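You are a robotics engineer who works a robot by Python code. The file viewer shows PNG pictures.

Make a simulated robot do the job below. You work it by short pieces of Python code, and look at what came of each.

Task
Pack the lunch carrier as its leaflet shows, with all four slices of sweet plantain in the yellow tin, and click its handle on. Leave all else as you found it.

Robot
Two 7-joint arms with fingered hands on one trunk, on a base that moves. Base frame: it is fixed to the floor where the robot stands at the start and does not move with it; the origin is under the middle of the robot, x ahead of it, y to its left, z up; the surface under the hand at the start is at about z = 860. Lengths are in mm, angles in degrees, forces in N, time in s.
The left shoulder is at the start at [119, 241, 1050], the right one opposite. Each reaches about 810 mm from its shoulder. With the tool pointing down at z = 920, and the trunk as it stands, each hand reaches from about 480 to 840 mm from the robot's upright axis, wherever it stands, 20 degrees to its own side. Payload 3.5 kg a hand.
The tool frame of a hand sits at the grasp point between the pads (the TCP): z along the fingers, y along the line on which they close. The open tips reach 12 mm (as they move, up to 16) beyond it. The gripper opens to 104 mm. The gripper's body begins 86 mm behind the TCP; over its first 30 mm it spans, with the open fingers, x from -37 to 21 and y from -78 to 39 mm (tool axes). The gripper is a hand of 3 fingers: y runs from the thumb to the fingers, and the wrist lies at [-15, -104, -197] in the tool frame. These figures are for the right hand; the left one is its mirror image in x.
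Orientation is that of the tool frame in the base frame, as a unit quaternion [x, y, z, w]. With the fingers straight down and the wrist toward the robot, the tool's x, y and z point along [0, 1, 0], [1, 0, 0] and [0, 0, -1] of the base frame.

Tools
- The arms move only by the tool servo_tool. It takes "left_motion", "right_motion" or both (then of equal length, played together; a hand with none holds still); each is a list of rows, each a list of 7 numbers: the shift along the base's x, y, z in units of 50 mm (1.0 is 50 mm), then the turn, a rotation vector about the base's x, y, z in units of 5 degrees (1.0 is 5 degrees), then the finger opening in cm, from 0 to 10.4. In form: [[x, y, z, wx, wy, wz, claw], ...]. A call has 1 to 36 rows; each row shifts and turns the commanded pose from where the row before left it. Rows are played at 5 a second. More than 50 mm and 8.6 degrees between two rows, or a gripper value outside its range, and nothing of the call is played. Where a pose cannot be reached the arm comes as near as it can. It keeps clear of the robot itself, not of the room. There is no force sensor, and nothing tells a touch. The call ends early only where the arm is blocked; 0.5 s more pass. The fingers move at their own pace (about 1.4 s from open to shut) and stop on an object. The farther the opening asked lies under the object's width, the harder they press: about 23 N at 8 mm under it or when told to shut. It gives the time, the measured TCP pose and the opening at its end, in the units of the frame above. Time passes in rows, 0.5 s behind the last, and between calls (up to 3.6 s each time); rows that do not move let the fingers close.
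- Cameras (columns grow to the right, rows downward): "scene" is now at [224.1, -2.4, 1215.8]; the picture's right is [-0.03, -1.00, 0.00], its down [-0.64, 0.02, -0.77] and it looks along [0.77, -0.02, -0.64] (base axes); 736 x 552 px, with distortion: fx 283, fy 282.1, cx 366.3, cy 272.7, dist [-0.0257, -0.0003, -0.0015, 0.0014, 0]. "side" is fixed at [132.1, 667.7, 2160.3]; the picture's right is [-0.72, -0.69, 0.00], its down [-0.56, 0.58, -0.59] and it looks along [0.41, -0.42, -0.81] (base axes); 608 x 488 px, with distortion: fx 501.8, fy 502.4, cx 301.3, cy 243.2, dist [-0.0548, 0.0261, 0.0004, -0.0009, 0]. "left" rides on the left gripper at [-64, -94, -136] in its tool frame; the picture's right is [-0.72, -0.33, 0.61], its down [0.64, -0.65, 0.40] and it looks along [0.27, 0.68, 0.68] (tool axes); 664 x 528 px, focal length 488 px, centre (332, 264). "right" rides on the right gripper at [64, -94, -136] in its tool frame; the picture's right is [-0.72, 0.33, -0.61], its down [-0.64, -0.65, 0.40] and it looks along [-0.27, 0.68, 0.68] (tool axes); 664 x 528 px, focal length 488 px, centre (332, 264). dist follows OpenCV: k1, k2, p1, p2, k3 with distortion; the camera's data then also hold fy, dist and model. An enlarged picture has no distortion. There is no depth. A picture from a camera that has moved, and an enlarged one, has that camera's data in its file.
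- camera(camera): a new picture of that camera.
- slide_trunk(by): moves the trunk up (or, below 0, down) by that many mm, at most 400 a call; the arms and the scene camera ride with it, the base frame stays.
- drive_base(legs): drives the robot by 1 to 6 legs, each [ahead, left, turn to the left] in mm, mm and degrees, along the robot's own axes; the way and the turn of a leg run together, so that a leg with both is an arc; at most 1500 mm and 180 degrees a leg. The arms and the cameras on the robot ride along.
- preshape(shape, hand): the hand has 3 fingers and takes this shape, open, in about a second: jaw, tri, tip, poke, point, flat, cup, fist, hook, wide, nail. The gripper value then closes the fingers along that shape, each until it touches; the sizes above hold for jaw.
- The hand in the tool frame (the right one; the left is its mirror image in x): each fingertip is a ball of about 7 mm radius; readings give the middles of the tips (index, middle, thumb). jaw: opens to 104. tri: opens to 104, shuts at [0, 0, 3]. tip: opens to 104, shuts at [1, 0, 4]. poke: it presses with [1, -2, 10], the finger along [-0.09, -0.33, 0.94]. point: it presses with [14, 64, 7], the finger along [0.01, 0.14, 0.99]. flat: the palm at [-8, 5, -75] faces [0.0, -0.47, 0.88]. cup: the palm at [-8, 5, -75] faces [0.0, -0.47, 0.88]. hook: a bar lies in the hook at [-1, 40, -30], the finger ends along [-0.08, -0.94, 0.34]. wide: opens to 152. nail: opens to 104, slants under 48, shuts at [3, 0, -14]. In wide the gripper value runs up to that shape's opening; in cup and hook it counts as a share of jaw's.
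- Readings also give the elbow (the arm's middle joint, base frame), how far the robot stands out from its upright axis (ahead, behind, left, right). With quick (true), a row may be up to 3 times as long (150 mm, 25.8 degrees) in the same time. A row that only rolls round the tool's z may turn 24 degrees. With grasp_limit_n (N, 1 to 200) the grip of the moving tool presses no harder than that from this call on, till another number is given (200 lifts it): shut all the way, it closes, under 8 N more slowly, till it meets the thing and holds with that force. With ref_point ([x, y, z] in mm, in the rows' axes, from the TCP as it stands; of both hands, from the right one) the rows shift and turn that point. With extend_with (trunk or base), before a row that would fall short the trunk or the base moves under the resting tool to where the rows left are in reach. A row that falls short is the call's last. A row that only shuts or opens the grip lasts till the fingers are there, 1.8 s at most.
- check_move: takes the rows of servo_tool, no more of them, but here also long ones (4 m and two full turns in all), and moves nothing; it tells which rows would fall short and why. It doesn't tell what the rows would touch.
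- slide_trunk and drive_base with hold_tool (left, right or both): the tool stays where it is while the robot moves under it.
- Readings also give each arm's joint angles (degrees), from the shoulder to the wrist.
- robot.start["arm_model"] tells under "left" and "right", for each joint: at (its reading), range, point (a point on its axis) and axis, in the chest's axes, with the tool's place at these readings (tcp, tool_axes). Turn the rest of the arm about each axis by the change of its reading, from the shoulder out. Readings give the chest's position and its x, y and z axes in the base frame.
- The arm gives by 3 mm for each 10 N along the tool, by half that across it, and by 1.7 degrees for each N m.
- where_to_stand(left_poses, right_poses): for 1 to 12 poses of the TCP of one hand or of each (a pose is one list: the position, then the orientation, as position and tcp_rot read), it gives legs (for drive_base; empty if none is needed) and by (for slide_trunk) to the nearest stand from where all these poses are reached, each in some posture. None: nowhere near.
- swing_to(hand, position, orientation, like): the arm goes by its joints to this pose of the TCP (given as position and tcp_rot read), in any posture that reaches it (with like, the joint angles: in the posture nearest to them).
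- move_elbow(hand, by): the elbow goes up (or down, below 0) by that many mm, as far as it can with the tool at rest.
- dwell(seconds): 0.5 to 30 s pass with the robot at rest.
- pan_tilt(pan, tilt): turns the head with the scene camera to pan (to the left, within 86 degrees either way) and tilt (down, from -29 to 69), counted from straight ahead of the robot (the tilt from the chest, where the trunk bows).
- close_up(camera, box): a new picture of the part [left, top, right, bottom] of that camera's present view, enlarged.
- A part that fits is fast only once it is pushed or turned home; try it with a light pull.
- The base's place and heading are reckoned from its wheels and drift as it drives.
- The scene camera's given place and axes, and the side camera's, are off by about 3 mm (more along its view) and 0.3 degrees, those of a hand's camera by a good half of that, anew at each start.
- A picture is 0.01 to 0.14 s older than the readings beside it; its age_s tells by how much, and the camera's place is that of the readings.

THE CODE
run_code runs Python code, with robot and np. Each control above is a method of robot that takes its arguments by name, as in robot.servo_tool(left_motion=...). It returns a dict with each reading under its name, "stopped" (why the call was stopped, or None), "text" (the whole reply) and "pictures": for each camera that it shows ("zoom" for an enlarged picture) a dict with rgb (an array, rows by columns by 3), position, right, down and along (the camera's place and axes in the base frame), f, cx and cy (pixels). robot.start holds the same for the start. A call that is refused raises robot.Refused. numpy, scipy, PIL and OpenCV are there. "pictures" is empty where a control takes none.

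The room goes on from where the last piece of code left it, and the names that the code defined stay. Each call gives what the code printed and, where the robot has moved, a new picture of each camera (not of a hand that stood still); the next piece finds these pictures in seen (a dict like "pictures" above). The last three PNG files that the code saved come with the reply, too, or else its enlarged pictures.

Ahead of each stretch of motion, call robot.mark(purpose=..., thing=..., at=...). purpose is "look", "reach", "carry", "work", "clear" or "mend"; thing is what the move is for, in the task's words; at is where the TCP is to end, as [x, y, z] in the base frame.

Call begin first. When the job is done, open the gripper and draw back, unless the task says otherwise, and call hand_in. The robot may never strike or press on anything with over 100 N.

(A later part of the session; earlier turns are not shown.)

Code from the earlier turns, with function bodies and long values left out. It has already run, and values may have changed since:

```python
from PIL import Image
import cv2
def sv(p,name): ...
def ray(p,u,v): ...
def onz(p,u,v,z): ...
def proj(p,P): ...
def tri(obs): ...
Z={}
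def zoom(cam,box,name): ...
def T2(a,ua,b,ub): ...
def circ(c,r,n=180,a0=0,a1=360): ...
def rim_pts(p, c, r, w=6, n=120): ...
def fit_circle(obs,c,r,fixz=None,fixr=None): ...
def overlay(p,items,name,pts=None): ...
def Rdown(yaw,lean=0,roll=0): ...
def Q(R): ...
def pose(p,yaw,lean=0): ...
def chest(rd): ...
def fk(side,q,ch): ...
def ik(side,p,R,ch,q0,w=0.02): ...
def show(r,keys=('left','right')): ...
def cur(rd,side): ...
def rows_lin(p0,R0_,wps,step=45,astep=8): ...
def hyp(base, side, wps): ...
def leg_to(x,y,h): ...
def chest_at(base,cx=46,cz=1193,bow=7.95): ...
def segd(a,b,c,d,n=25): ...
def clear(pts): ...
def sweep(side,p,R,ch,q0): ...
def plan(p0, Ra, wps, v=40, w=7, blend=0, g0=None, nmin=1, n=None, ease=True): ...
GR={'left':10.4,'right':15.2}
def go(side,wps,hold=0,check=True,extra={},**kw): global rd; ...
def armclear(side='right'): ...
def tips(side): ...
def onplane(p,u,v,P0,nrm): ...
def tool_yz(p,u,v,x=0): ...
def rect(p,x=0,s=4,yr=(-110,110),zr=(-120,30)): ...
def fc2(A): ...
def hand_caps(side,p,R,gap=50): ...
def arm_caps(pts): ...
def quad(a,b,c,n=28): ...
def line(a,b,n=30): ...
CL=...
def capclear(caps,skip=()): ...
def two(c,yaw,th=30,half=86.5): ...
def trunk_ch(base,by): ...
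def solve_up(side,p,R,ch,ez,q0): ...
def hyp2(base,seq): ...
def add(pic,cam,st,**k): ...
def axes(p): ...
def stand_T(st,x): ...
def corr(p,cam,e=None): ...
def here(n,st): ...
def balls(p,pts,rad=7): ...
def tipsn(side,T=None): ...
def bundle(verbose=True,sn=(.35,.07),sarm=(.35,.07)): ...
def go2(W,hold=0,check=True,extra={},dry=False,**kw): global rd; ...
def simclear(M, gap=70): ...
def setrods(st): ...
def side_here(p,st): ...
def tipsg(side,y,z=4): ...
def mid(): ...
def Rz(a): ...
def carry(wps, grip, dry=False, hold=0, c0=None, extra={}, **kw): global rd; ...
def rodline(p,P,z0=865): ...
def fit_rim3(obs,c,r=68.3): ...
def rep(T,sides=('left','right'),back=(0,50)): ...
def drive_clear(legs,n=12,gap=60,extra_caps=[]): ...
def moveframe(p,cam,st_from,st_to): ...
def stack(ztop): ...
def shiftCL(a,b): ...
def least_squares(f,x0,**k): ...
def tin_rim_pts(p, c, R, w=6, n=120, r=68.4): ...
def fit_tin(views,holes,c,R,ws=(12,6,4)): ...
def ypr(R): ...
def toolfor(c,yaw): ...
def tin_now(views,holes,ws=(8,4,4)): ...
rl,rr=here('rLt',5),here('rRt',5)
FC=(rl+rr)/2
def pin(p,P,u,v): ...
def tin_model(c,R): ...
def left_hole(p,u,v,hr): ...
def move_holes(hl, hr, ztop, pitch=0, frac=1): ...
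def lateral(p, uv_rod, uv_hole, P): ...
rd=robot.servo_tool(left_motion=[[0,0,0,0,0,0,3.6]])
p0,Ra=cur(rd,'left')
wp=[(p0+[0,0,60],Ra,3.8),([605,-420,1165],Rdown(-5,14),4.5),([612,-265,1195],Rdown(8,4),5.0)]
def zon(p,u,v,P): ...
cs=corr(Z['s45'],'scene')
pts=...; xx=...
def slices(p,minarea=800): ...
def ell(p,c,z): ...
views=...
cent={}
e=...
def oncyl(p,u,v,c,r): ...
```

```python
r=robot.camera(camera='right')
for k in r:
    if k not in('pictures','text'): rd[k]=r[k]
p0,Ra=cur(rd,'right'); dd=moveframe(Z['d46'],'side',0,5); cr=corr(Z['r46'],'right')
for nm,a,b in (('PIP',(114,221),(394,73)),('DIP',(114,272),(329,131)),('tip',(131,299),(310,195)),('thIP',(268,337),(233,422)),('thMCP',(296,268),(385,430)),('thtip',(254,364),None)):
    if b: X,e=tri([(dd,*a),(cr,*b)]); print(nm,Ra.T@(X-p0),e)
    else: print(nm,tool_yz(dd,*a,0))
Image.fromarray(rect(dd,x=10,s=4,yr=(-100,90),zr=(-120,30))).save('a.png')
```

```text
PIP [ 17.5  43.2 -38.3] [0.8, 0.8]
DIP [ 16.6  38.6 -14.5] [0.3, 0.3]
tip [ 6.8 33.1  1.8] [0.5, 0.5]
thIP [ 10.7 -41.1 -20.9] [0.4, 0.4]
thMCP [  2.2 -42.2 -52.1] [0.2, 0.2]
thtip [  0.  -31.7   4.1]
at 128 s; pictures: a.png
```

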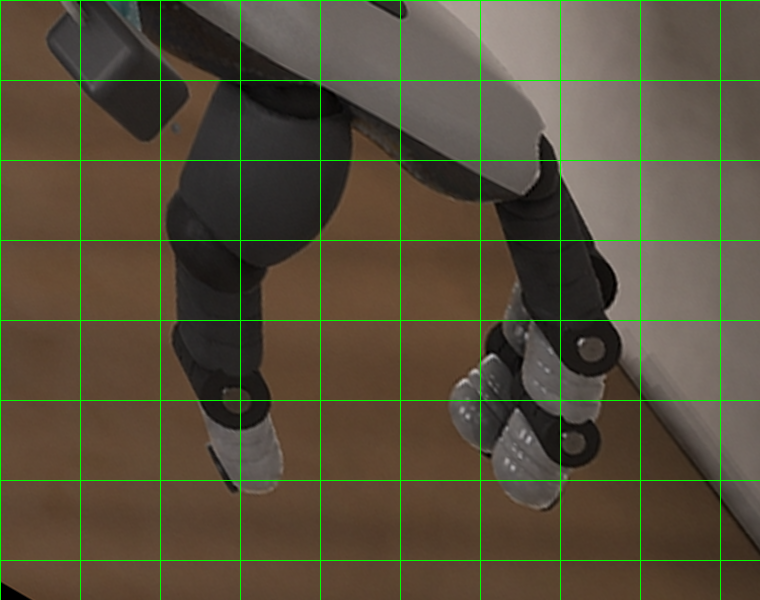

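```python
SL={'A':(856.5,-709.3,2.5),'B':(904.6,-673.0,-4.5),'C':(901.7,-749.2,1.5),'D':(950.1,-712.7,-6.5)}
def refine(name,pic=None):
    p=corr(seen['right'] if pic is None else pic,'right'); best=None
    for c in slices(p,600):
        e=ell(p,c,867.3); d=np.hypot(e[0]-SL[name][0],e[1]-SL[name][1])
        if d<60: print('  seen',e)
        if d<12 and 60<e[2]<69 and 35<e[3]<42: best=e
    return best
def gpose(name,z):
    x,y,yw=SL[name]; return np.array([x,y,z])+Rz(yw)@[0,1.2,0],Rdown(yw)
robot.mark(purpose='reach',thing='slice of sweet plantain',at=[856,-708,874])
go('right',[(*gpose('A',920),4.6)],v=35); print(capclear(arm_caps(fk('right',rd['right_joint angles'],chest(rd))[2])))
print(refine('A',robot.camera(camera='right')['pictures']['right']))
```

```text
t 130.1 stopped None
right [ 857.1 -707.8  921.5] [0.693, 0.721, 0.002, 0.0] 46.1 q [110.0, 49.3, -122.0, 92.6, 58.7, -49.1, 73.0] elb [577.0, -918.5, 1224.8]
base [190.2, -553.5, 14.5] chest [239.0, -538.1, 1195.2] [0.9597, 0.2458, -0.1361] trunk [-290.0, 464.0]
rows 6 target [ 856.4 -708.1  920. ] tips [[6.0, 30.3, 3.6], [-11.2, 30.5, 4.2], [-0.2, -30.5, 2.8]]
{'rodL': 288, 'rodR': 140, 'leaf1': 566, 'leaf2': 536, 'grinder': 53, 'wall': 283, 'pins': 85, 'stack': 177, 'jug': 1413}
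  seen [ 856.9 -707.2   56.5   39.7    6.2]
  seen [ 901.9 -741.2   44.9   39.    18.1]
None
at 130 s; pictures: scene, right, side
```

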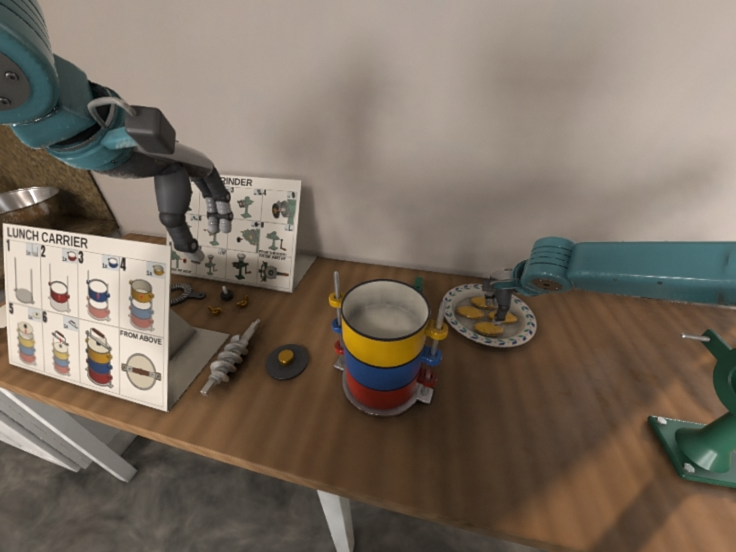

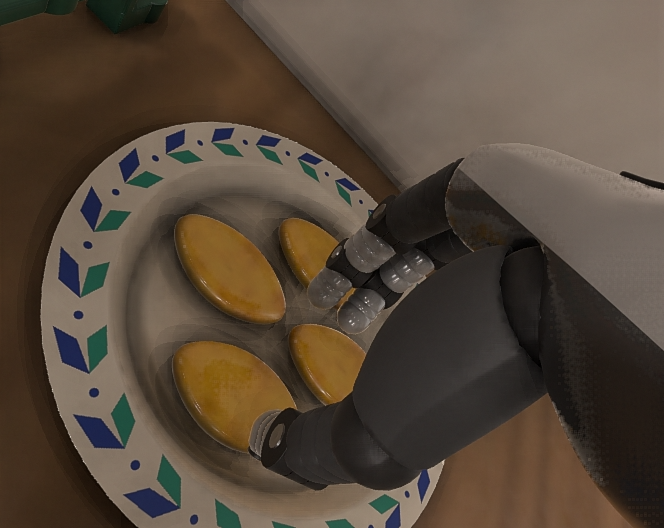

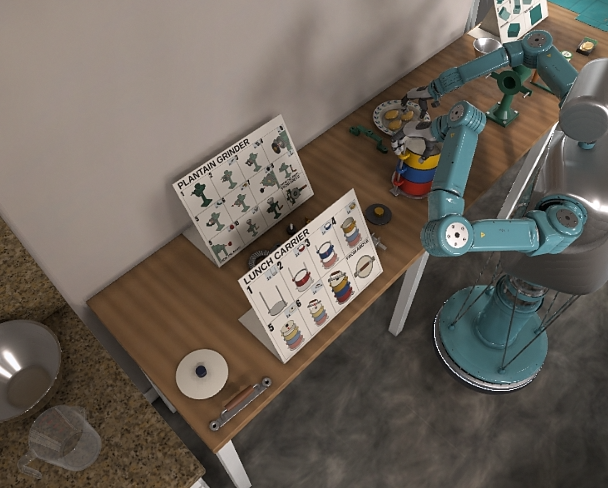

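```python
def outline(name):
    x,y,yw=SL[name]; a=np.linspace(0,2*np.pi,40); return np.stack([18.8*np.cos(a),32.2*np.sin(a),0*a],1)@Rz(yw).T+[x,y,867.3]
overlay(corr(seen['right'],'right'),[outline(n) for n in SL],'a.png')
go('right',[(*gpose('A',874),4.6)],v=16); print(capclear(arm_caps(fk('right',rd['right_joint angles'],chest(rd))[2])))
rd=robot.servo_tool(right_motion=[[0,0,0,0,0,0,2.4]],grasp_limit_n=5); GR['right']=2.4; show(rd,('right',)); print(rd['right_fingertips'])
sv(robot.camera(camera='right')['pictures']['right'],'b.png')
robot.mark(purpose='carry',thing='slice of sweet plantain',at=[697,-483,1016])
go('right',[(cur(rd,'right')[0]+[0,0,24],None,2.4)],v=8,ease=False)
```

```text
t 131.6 stopped None
right [ 854.7 -707.1  876. ] [0.693, 0.721, 0.002, 0.0] 45.7 q [103.4, 47.9, -121.6, 90.1, 52.6, -45.9, 77.5] elb [582.3, -913.7, 1199.6]
base [190.2, -553.5, 14.5] chest [239.0, -538.0, 1195.2] [0.9597, 0.2458, -0.1361] trunk [-290.0, 464.0]
rows 5 target [ 856.4 -708.1  874. ] tips [[6.0, 30.3, 3.6], [-11.2, 30.5, 4.2], [0.0, -30.3, 3.2]]
{'rodL': 286, 'rodR': 138, 'leaf1': 568, 'leaf2': 527, 'grinder': 42, 'wall': 285, 'pins': 65, 'stack': 150, 'jug': 1411}
t 133.1 stopped None
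right [ 856.4 -707.   876.5] [0.693, 0.721, 0.002, 0.0] 33.0 q [103.4, 47.9, -121.6, 90.0, 52.5, -45.9, 77.6] elb [584.6, -913.0, 1198.8]
base [190.2, -553.5, 14.5] chest [239.0, -538.0, 1195.2] [0.9597, 0.2458, -0.1361] trunk [-290.0, 464.0]
[[6.2, 22.8, 3.7], [-11.7, 23.1, 3.7], [-0.1, -23.3, 3.7]]
t 134.2 stopped None
right [ 856.4 -708.4  897.8] [0.693, 0.721, 0.0, 0.0] 24.3 q [106.6, 48.5, -122.2, 91.2, 55.6, -47.0, 75.3] elb [581.2, -916.2, 1212.4]
base [190.2, -553.5, 14.5] chest [238.2, -538.9, 1198.7] [0.9599, 0.2458, -0.1346] trunk [-290.0, 464.0]
rows 3 target [ 856.4 -707.   900.5] tips [[6.3, 17.9, 4.1], [-11.2, 19.8, 4.4], [1.6, -16.7, 2.7]]
at 134 s; pictures: scene, right, side, a.png, b.png
```

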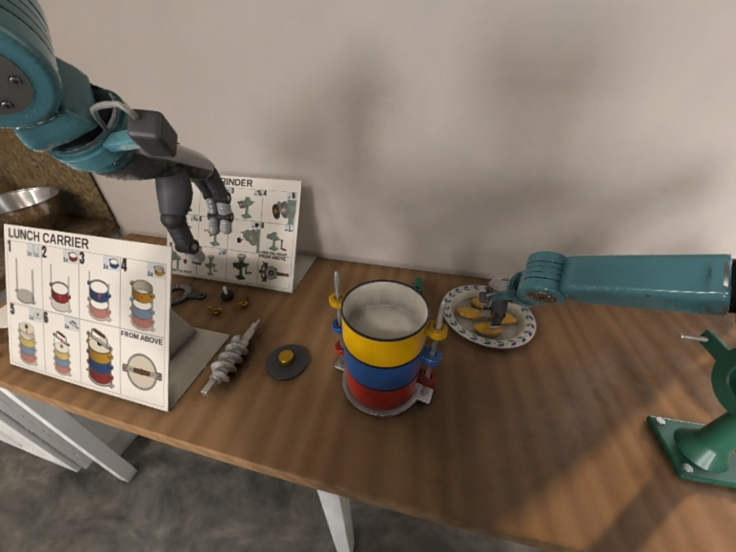

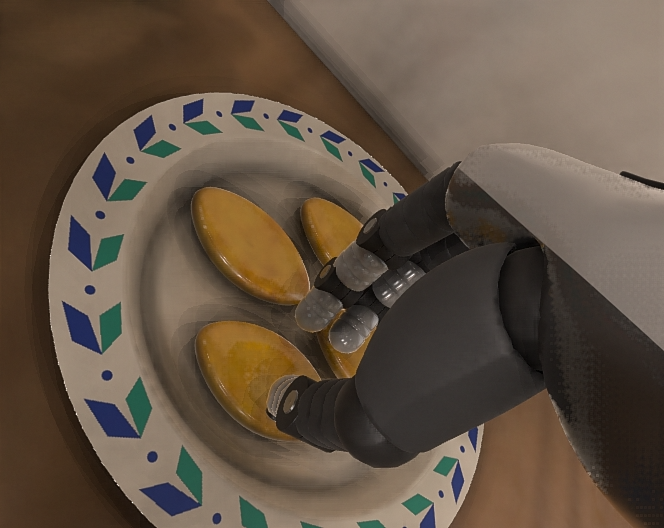

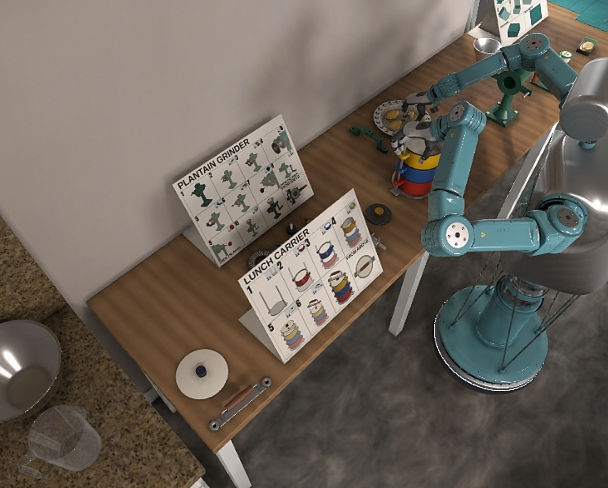

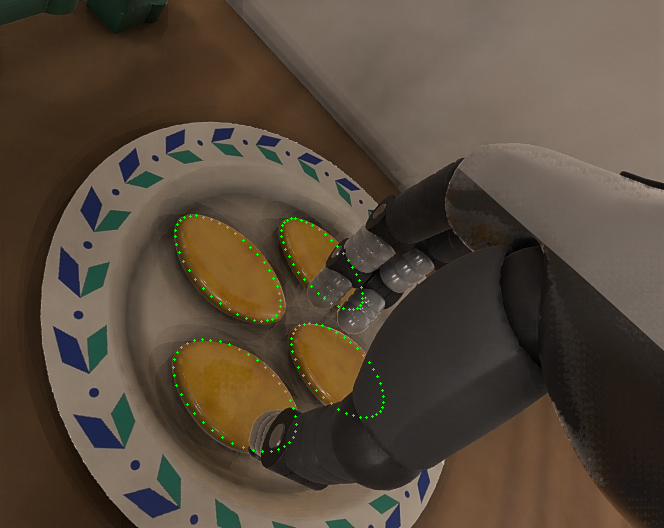

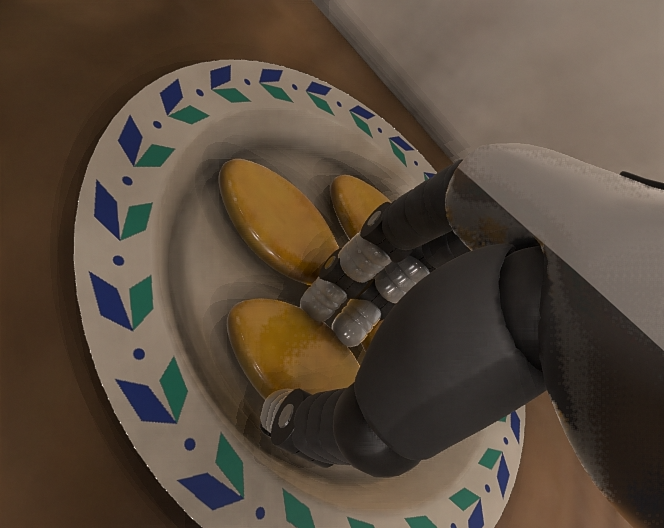

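```python
robot.mark(purpose='mend',thing='slice of sweet plantain',at=[856,-708,865])
rd=robot.preshape(shape='nail',hand='right'); print(rd['right_grip_width'],rd['right_fingertips'])
rd=robot.servo_tool(right_motion=[[0,0,0,0,0,0,4.7]]); GR['right']=4.7; show(rd,('right',)); print(rd['right_fingertips'])
zoom('side',[375,80,445,140],'d47'); zoom('right',[170,160,460,510],'r47'); zoom('scene',[450,260,560,350],'s47')
```

```text
98.2 [[0.7, 57.2, 3.1], [-8.6, -3.0, -44.0], [0.2, -58.4, 2.5]]
t 137.4 stopped None
right [ 856.6 -708.5  898. ] [0.693, 0.721, 0.001, 0.001] 46.3 q [106.6, 48.5, -122.1, 91.2, 55.6, -47.1, 75.3] elb [579.3, -919.2, 1212.7]
base [190.2, -553.5, 14.5] chest [238.3, -539.0, 1198.7] [0.9599, 0.2458, -0.1346] trunk [-290.0, 464.0]
[[1.5, 29.4, -12.4], [-8.6, -4.1, -51.1], [0.9, -29.8, -13.2]]
at 137 s; pictures: scene, right, side, d47.png, r47.png, s47.png
```

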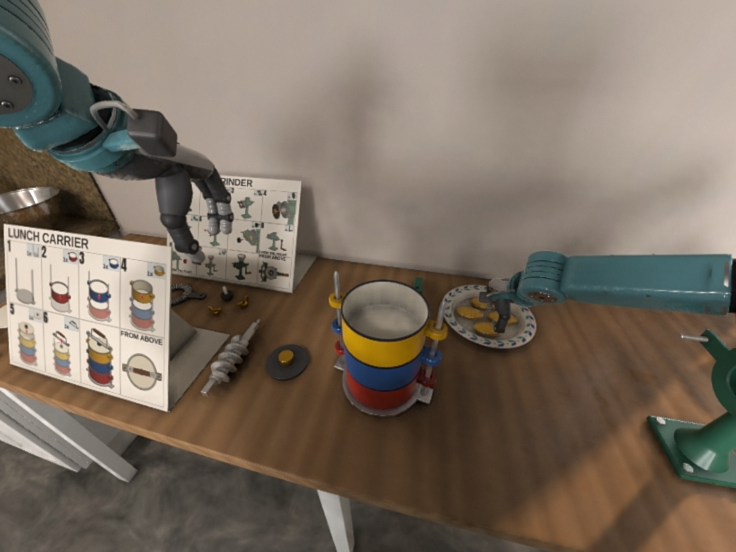

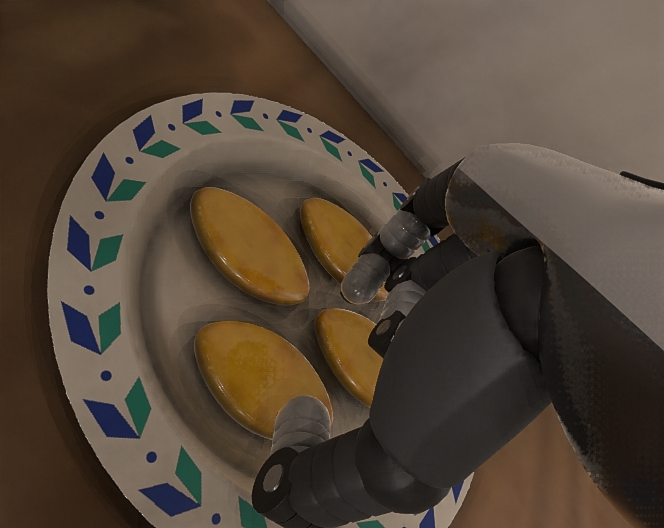

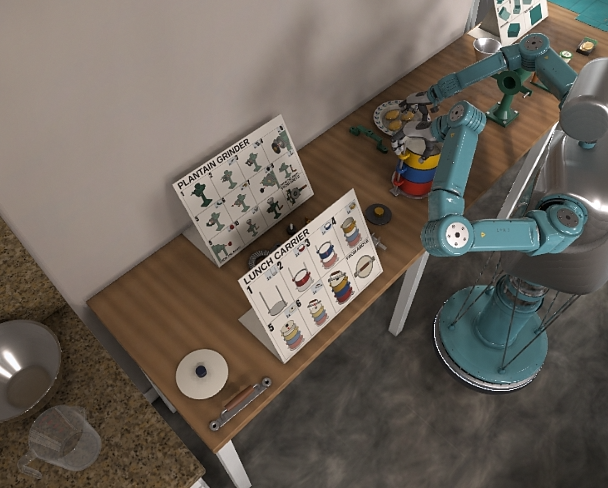

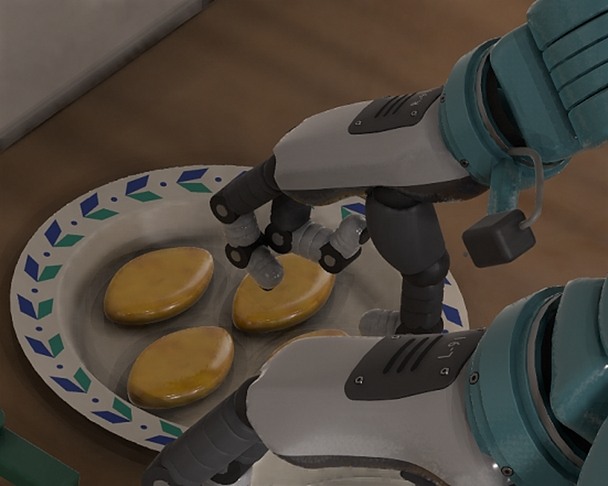

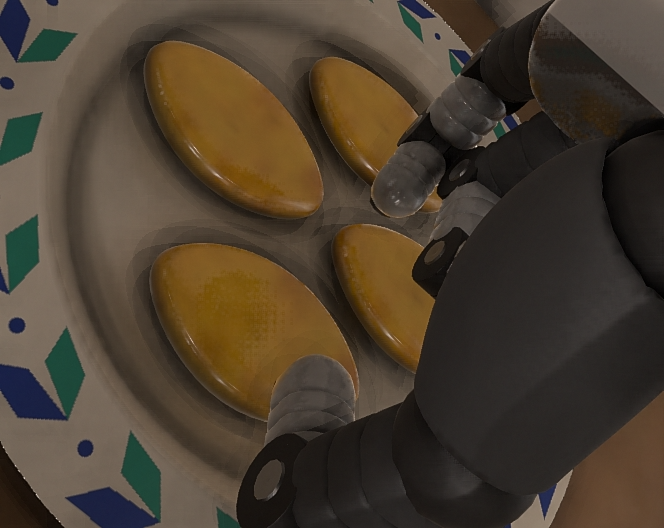

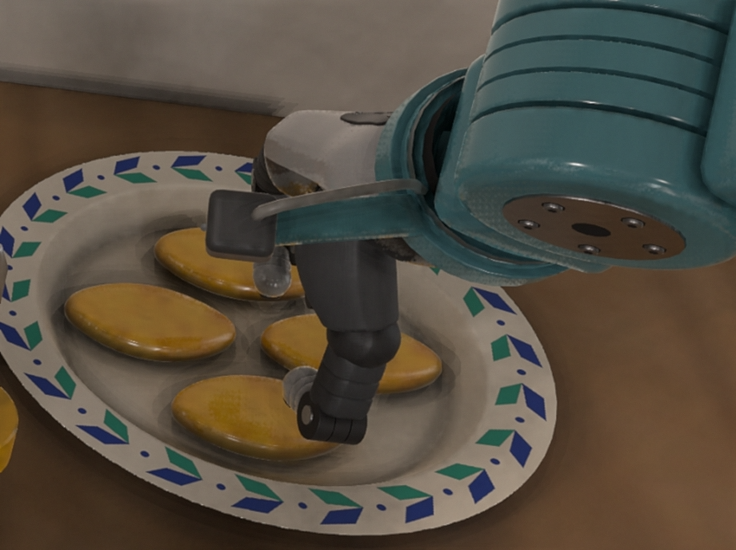

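```python
p0,Ra=cur(rd,'right'); dd=moveframe(Z['d47'],'side',0,5); cr=corr(Z['r47'],'right'); cs=corr(Z['s47'],'scene')
for nm,obs in (('thIP',[(cr,268,480),(cs,308,413)]),('PIP',[(dd,222,209),(cr,484,47)]),('DIP',[(dd,238,254),(cr,413,125)]),('midDIP',[(dd,331,260),(cr,435,250)]),('midPIP',[(dd,279,241),(cr,459,172)]),('thMCP',[(dd,425,268),(cr,460,470),(cs,362,343)])):
    X,e=tri(obs); print(nm,Ra.T@(X-p0),e)
print(tool_yz(cr,268,480,9),tool_yz(cs,308,413,9),tool_yz(dd,222,209,14),tool_yz(dd,238,254,11))
print('well edge',[np.hypot(*(onz(cr,*uv,865)[:2]-[905.7,-713.1])).round() for uv in((75,190),(110,350),(190,470))],'rim inner',[np.hypot(*(onz(cr,*uv,872)[:2]-[905.7,-713.1])).round() for uv in((42,190),(80,350),(150,440))])
```

```text
thIP [  6.7 -52.6 -24.5] [0.1, 0.1]
PIP [  9.2  55.1 -44.5] [0.2, 0.2]
DIP [  6.7  43.3 -21.7] [1.0, 1.0]
midDIP [ -1.5   0.  -36.9] [0.3, 0.3]
midPIP [ -3.9  29.2 -31.4] [0.0, 0.0]
thMCP [ -5.7 -45.8 -53.8] [1.2, 1.5, 0.9]
[  9.  -54.3 -28.9] [  9.  -57.6 -29.5] [ 14.   52.7 -48.9] [ 11.   41.4 -26.6]
well edge [np.float64(81.0), np.float64(84.0), np.float64(88.0)] rim inner [np.float64(91.0), np.float64(93.0), np.float64(92.0)]
at 137 s; pictures: none, as the robot has not moved
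```

```python
def gpose(name,z):
    x,y,yw=SL[name]; return np.array([x,y,z])+Rz(yw)@[0.2,-1.3,0],Rdown(yw)
robot.mark(purpose='reach',thing='slice of sweet plantain',at=[856,-710,857])
go('right',[(*gpose('A',856.3),4.7)],v=14); print(capclear(arm_caps(fk('right',rd['right_joint angles'],chest(rd))[2])))
sv(robot.camera(camera='right')['pictures']['right'],'a.png')
rd=robot.servo_tool(right_motion=[[0,0,0,0,0,0,0]],grasp_limit_n=5); GR['right']=0; show(rd,('right',)); print(rd['right_fingertips'])
sv(robot.camera(camera='right')['pictures']['right'],'b.png')
robot.mark(purpose='carry',thing='slice of sweet plantain',at=[682,-482,1000])
go('right',[(cur(rd,'right')[0]+[0,0,32],None,0)],v=8,ease=False)
```

```text
t 139.1 stopped None
right [ 856.3 -709.1  864.7] [0.69, 0.724, -0.004, -0.003] 46.6 q [101.3, 46.8, -121.6, 87.2, 53.3, -43.9, 76.1] elb [585.2, -910.0, 1196.5]
base [190.2, -553.5, 14.5] chest [238.7, -538.1, 1197.3] [0.9601, 0.2458, -0.1336] trunk [-290.0, 464.0]
rows 5 target [ 856.8 -710.6  856.3] tips [[0.8, 29.7, -14.3], [-9.3, -4.2, -46.8], [1.1, -31.2, -14.6]]
{'rodL': 289, 'rodR': 143, 'leaf1': 571, 'leaf2': 525, 'grinder': 42, 'wall': 279, 'pins': 62, 'stack': 150, 'jug': 1413}
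t 139.9 stopped None
right [ 856.1 -709.   864.4] [0.69, 0.724, -0.004, -0.003] 36.4 q [101.3, 46.8, -121.6, 87.2, 53.3, -43.9, 76.1] elb [585.2, -910.0, 1196.5]
base [190.2, -553.5, 14.5] chest [238.6, -538.1, 1197.3] [0.9601, 0.2458, -0.1336] trunk [-290.0, 464.0]
[[1.4, 21.4, -14.0], [-9.3, -4.2, -46.8], [0.9, -28.4, -15.4]]
t 141.2 stopped None
right [ 856.3 -710.1  889.7] [0.69, 0.724, -0.002, 0.0] 15.7 q [105.6, 48.4, -122.4, 90.7, 55.0, -46.2, 75.2] elb [581.3, -915.9, 1208.1]
base [190.2, -553.5, 14.5] chest [238.5, -537.9, 1196.2] [0.9598, 0.2458, -0.1352] trunk [-290.0, 464.0]
rows 4 target [ 856.1 -709.   896.4] tips [[2.8, 11.7, -14.3], [-8.8, -4.1, -48.3], [2.2, -17.9, -14.6]]
at 142 s; pictures: scene, right, side, a.png, b.png
```

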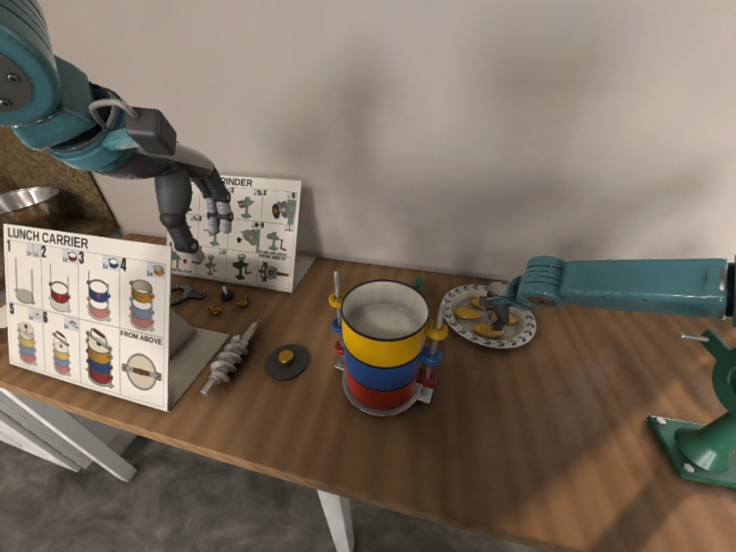

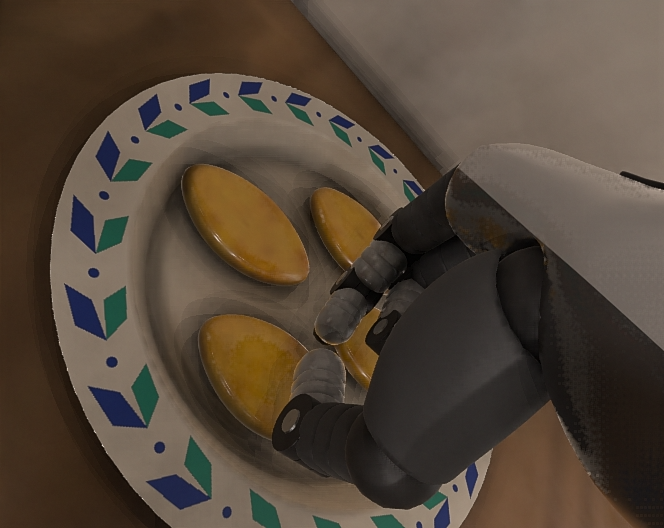

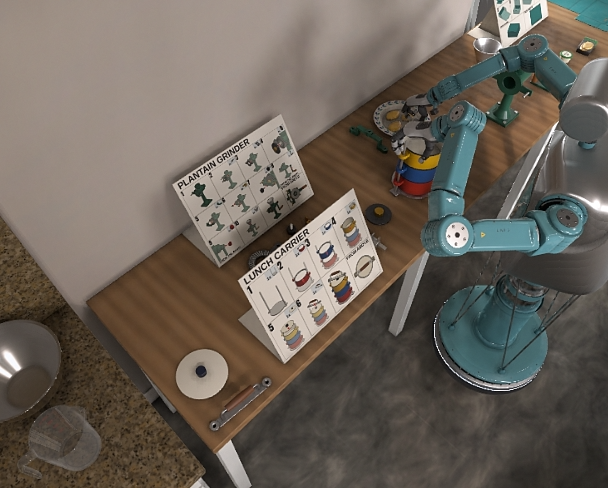

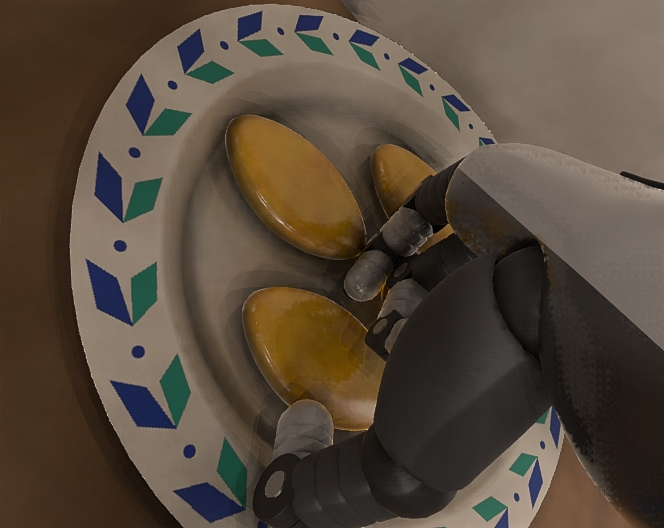

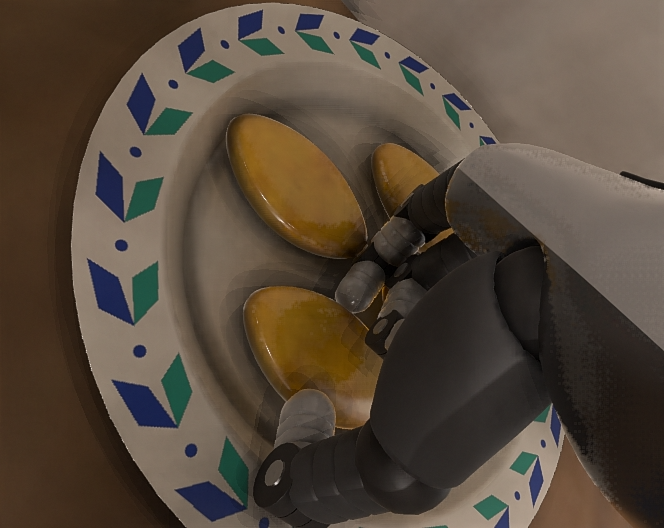

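```python
zoom('right',[30,50,430,528],'r48'); zoom('scene',[435,272,545,358],'s48'); zoom('side',[370,95,435,145],'d48')
cr,cs=corr(Z['r48'],'right'),corr(Z['s48'],'scene')
def dots(p,amin=8,amax=900):
    im=p['rgb'].astype(int); m=((im[...,2]-im[...,0]>15)&(im[...,2]-im[...,1]>15)).astype(np.uint8)
    n,lab,st,c=cv2.connectedComponentsWithStats(m); return [(c[i],st[i,4]) for i in range(1,n) if amin<st[i,4]<amax]
def dots3(p,q,z=874):
    A=[(uv,onz(p,*uv,z),a*(np.linalg.norm(onz(p,*uv,z)-p['position'])/p['f'])**2) for uv,a in dots(p)]; B=[(uv,onz(q,*uv,z),a*(np.linalg.norm(onz(q,*uv,z)-q['position'])/q['f'])**2) for uv,a in dots(q)]
    for uv,P,a in A:
        if a>14: continue
        c=[(np.linalg.norm(P-Q),w) for w,Q,b in B if b<14]
        if c and min(c,key=lambda t:t[0])[0]<7:
            X,e=tri([(p,*uv),(q,*min(c,key=lambda t:t[0])[1])]); print(X,e,round(np.hypot(X[0]-905.7,X[1]+713.1)))
print('right/side'); dots3(cr,moveframe(Z['d_plate'],'side',0,5))
print('right/right'); dots3(cr,moveframe(Z['r31'],'right',3,5))
print('right/scene'); dots3(cr,cs)
overlay(cr,[outline(n) for n in SL],'r48.png')
```

```text
right/side
right/right
[ 954.1 -618.5  864.8] [1.2, 1.2] 106
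[ 977.  -634.3  866.8] [0.8, 0.8] 106
[ 927.5 -610.2  862.8] [1.5, 1.5] 105
[ 993.7 -655.9  869.2] [0.6, 0.6] 105
[ 882.  -615.4  881.5] [1.9, 1.9] 101
[ 819.5 -633.8  932.5] [0.3, 0.3] 117
[ 824.  -641.2  895.9] [1.2, 1.2] 109
[ 812.6 -660.8  886.3] [1.4, 1.4] 107
[ 803.7 -686.1  882.8] [1.5, 1.5] 106
[ 862.5 -802.7  877.8] [1.3, 1.3] 99
[ 801.3 -713.7  881. ] [1.5, 1.5] 104
[ 838.4 -787.9  878.2] [1.3, 1.3] 101
right/scene
[ 938.9 -620.   877.4] [0.1, 0.1] 99
[ 964.2 -634.7  876.5] [0.2, 0.2] 98
[ 983.2 -655.3  876.5] [0.1, 0.1] 97
[ 883.4 -613.5  877.7] [0.2, 0.2] 102
[ 856.6 -622.3  877.7] [0.2, 0.2] 103
[ 833.  -638.1  878. ] [0.3, 0.3] 104
[ 815.  -659.7  878.4] [0.3, 0.3] 105
[ 804.  -685.5  878.7] [0.3, 0.3] 105
[ 860.1 -800.5  879.2] [0.0, 0.0] 99
[ 800.6 -713.2  878.9] [0.3, 0.3] 105
[ 836.6 -786.4  878.7] [0.1, 0.1] 101
at 142 s; pictures: s48.png, d48.png, r48.png
```

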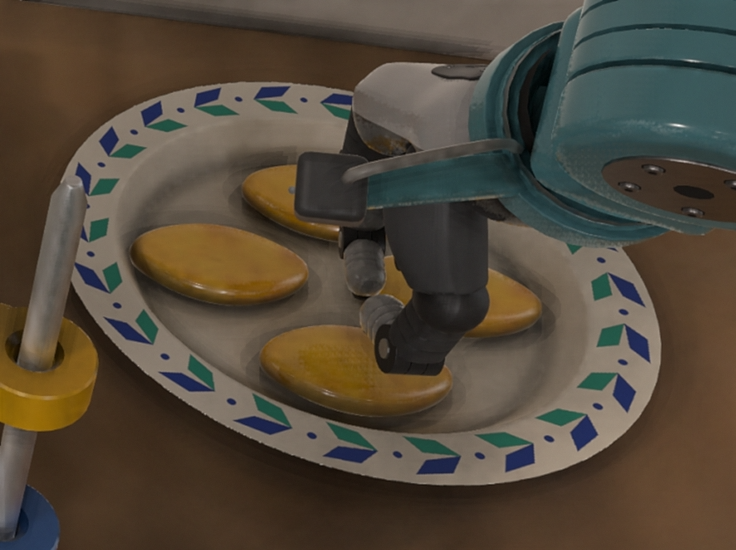

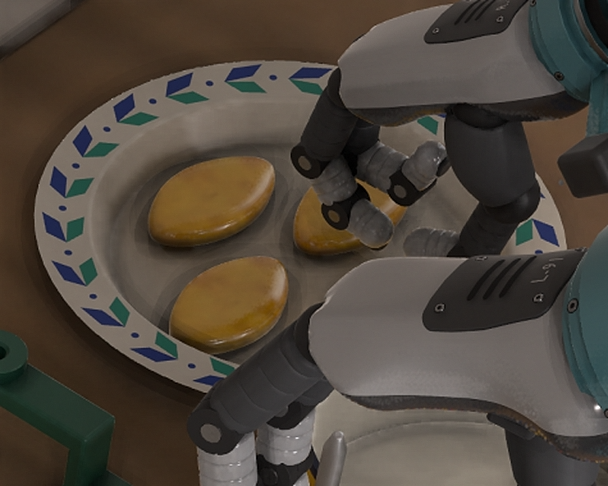

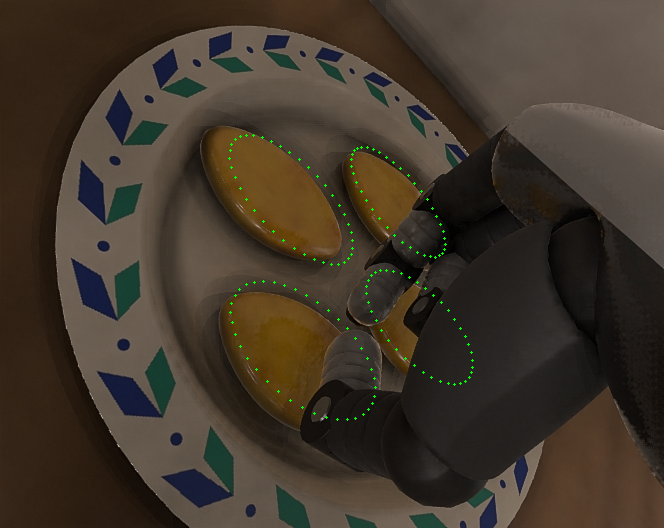

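```python
dd=moveframe(Z['d48'],'side',0,5)
for k,p in (('r',cr),('s',cs),('d',dd)):
    for c in slices(p):
        e=ell(p,c,867.3)
        if 830<e[0]<990 and -790<e[1]<-620: print(k,e)
D=np.array([[938.9,-620],[964.2,-634.7],[983.2,-655.3],[883.4,-613.5],[856.6,-622.3],[833,-638.1],[815,-659.7],[804,-685.5],[860.1,-800.5],[800.6,-713.2],[836.6,-786.4]]); print(fc2(np.c_[D,D[:,0]]))
print('before',fit_circle([(views['s45p'],[(250,48),(60,190),(450,466),(675,320),(560,160),(200,395),(120,80),(630,420)])],(905,-700,880),110,fixz=879.5))
print('now',fit_circle([(cs,[(250,82),(63,210),(450,485),(661,350),(200,415),(120,108),(620,440)])],(905,-700,880),110,fixz=879.5))
print('B',tri([(cr,272,195),(cs,220,264),(dd,228,303)]))
```

```text
r [ 851.7 -701.2   44.2   38.4   -5.8]
r [ 894.8 -739.6   36.4   17.5  -84.7]
r [ 947.2 -702.9   40.2   39.3   38.1]
r [ 900.6 -666.2   63.    39.7   -1.2]
s [ 850.3 -708.2   64.6   37.5   -3. ]
s [ 894.5 -770.8   36.5   19.2   58.5]
s [ 899.8 -665.6   62.8   42.1    1.2]
s [ 944.4 -696.6   43.5   27.4  -63.7]
d [ 901.  -666.6   55.5   38.2   -2.1]
d [ 901.8 -731.7   34.9   21.4   46.8]
d [ 945.  -713.3   61.1   39.2   -5.1]
[ 900.2 -710.6   99. ]
before (array([ 900. , -711.2,  879.5,  109.1]), np.float64(0.6279310214414195))
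now (array([ 897.4, -709.5,  879.5,  110.2]), np.float64(0.6213219187066272))
B (array([ 899.7, -665.9,  867. ]), [1.0, 0.6, 1.4])
at 142 s; pictures: none, as the robot has not moved
```

```python
SL['B']=(900.3,-665.6,0); SL['A']=(851.5,-708,-2); SL['D']=(946,-712.5,-6)
robot.mark(purpose='reach',thing='slice of sweet plantain',at=[900,-667,857])
go('right',[(*gpose('B',888),4.7),(*gpose('B',876),4.7),(*gpose('B',857),4.7)],v=16,blend=8); print(capclear(arm_caps(fk('right',rd['right_joint angles'],chest(rd))[2])))
zoom('right',[150,180,450,520],'r49'); zoom('side',[370,95,435,145],'d49')
```

```text
t 143.6 stopped None
right [ 898.5 -667.6  857. ] [0.706, 0.708, 0.002, -0.001] 47.7 q [98.6, 35.0, -120.8, 71.9, 59.7, -42.5, 74.7] elb [610.0, -846.9, 1179.7]
base [190.2, -553.5, 14.5] chest [239.7, -537.5, 1195.4] [0.9597, 0.2458, -0.1362] trunk [-290.0, 464.0]
rows 8 target [ 900.5 -666.9  857. ] tips [[1.1, 31.2, -14.2], [-9.3, -3.5, -47.2], [1.1, -30.4, -15.2]]
{'rodL': 254, 'rodR': 132, 'leaf1': 533, 'leaf2': 467, 'grinder': 84, 'wall': 241, 'pins': 88, 'stack': 128, 'jug': 1368}
at 144 s; pictures: scene, right, side, r49.png, d49.png
```

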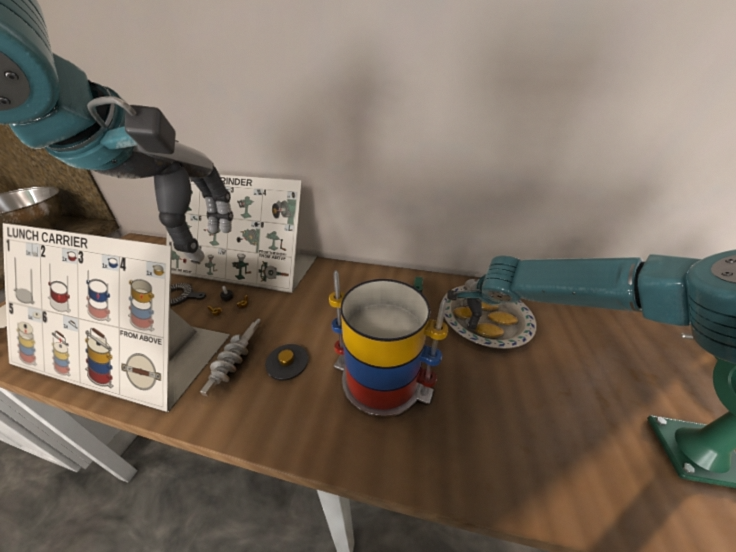

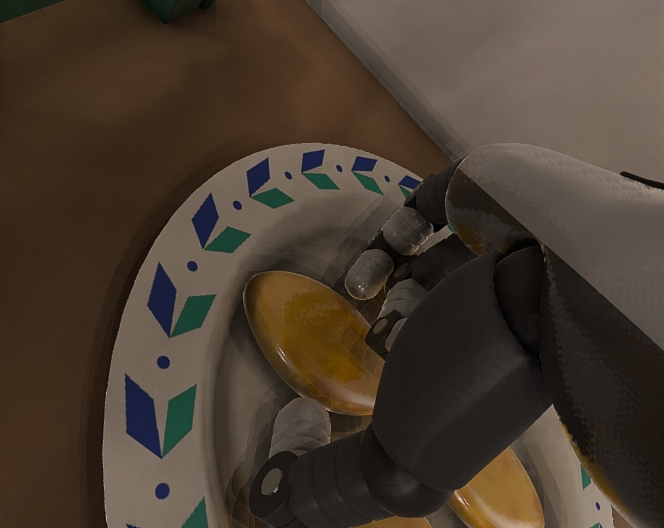

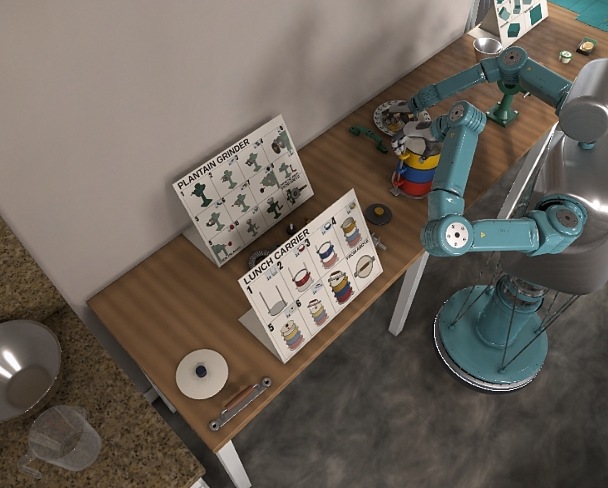

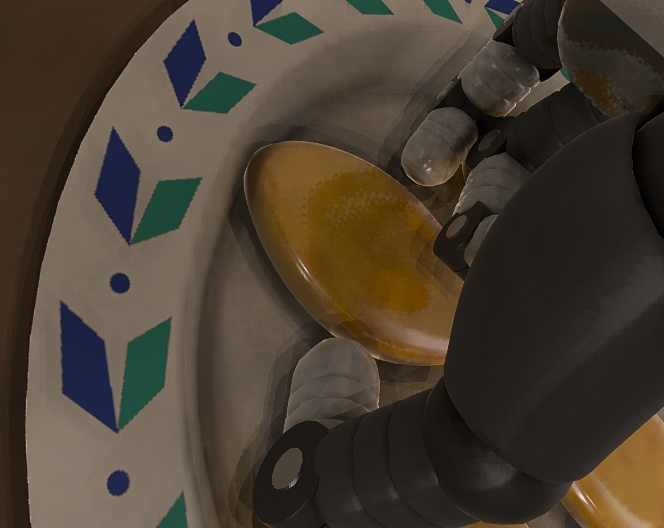

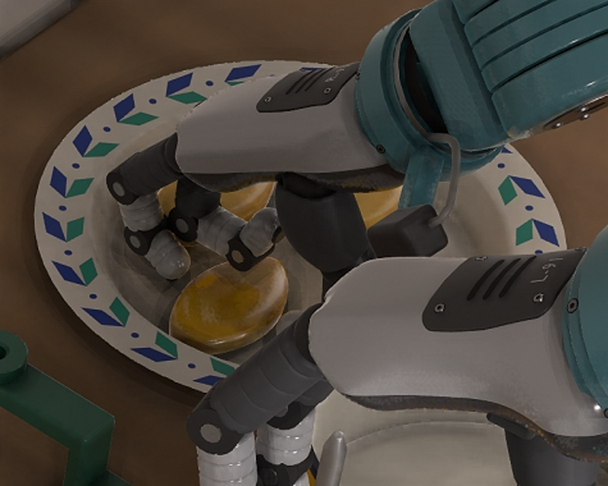

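```python
rd=robot.servo_tool(right_motion=[[0.02,0,-0.04,0,0,0,4.7],[0,0,0,0,0,0,0],[0,0,0,0,0,0,0]],grasp_limit_n=5); GR['right']=0; show(rd,('right',)); print(rd['right_fingertips'])
zoom('right',[150,180,450,520],'r50')
robot.mark(purpose='carry',thing='slice of sweet plantain',at=[682,-482,1000])
rd=robot.servo_tool(right_motion=[[0,0,0.16,0,0,0,0]]*4); show(rd,('right',)); print(rd['right_fingertips'])
zoom('right',[150,180,450,520],'r51'); zoom('side',[370,90,435,145],'d51')
```

```text
t 145.3 stopped None
right [ 900.9 -667.7  854.2] [0.706, 0.708, 0.002, -0.001] 33.5 q [98.3, 34.9, -120.8, 71.4, 59.8, -42.3, 74.5] elb [609.4, -848.7, 1180.1]
base [190.2, -553.5, 14.5] chest [239.5, -537.5, 1195.4] [0.9597, 0.2457, -0.136] trunk [-290.0, 464.0]
[[2.1, 22.9, -14.1], [-8.9, -4.0, -54.5], [2.1, -24.8, -15.1]]
t 146.4 stopped None
right [ 901.9 -667.7  885.1] [0.707, 0.707, 0.002, -0.001] 32.9 q [101.6, 36.4, -119.4, 74.0, 62.2, -45.4, 71.9] elb [601.4, -855.6, 1194.7]
base [190.2, -553.5, 14.5] chest [239.6, -537.5, 1195.4] [0.9597, 0.2458, -0.1361] trunk [-290.0, 464.0]
[[2.1, 22.9, -14.1], [-9.4, -3.3, -56.8], [2.1, -24.8, -15.1]]
at 146 s; pictures: scene, right, side, r50.png, r51.png, d51.png
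```

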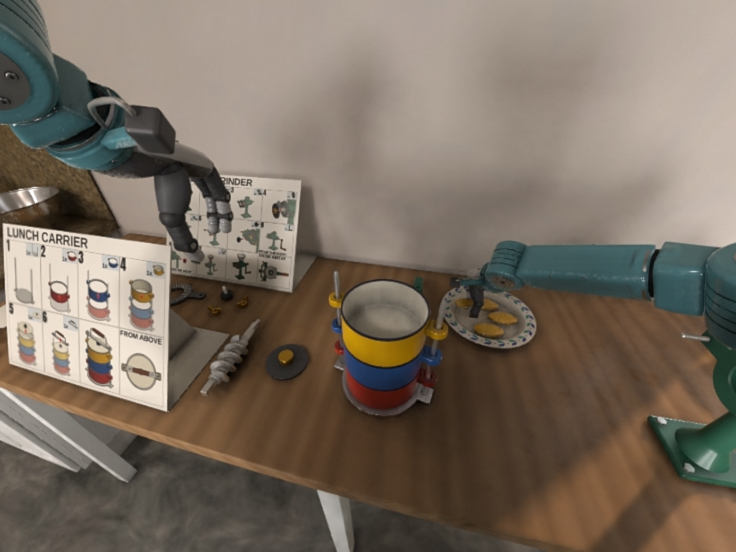

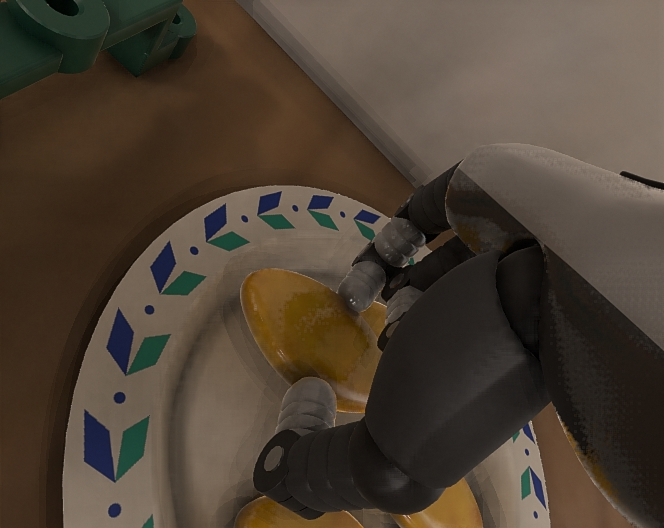

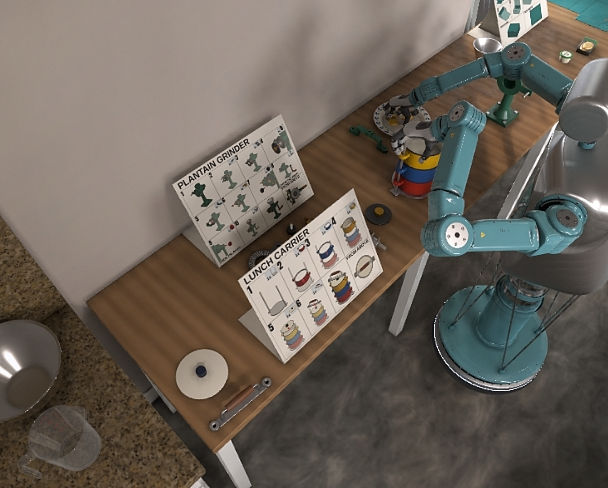

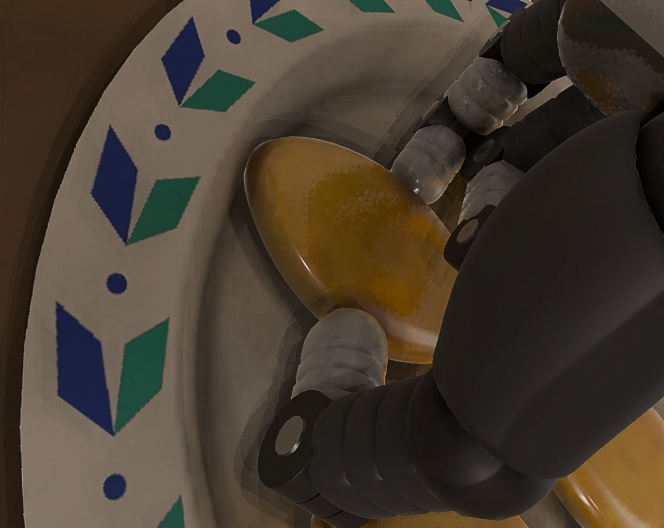

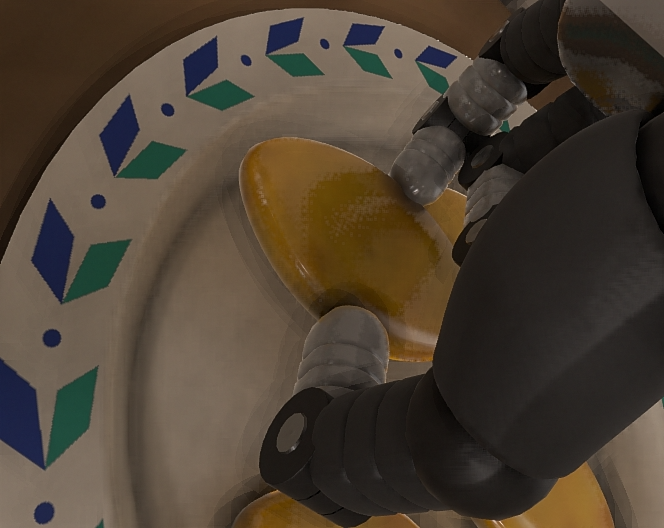

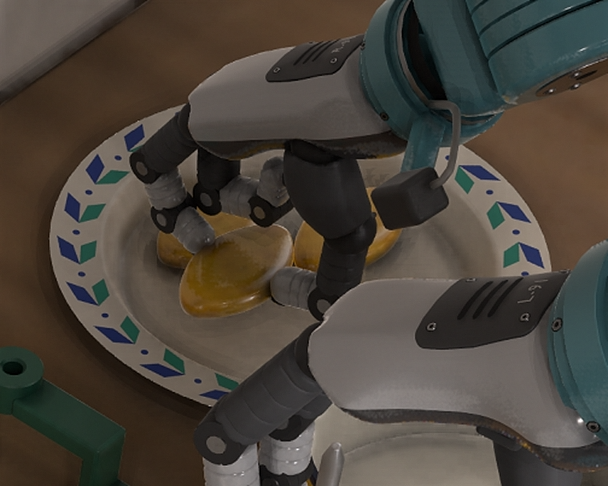

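```python
import inspect
print(list(CL.keys()))
print(SL)
p=robot.camera(camera='scene'); p=robot.camera(camera='right')
```

```text
['rodL', 'rodR', 'leaf1', 'leaf2', 'grinder', 'wall', 'pins', 'stack', 'jug']
{'A': (851.5, -708, -2), 'B': (900.3, -665.6, 0), 'C': (901.7, -749.2, 1.5), 'D': (946, -712.5, -6)}
at 146 s; pictures: none, as the robot has not moved
```

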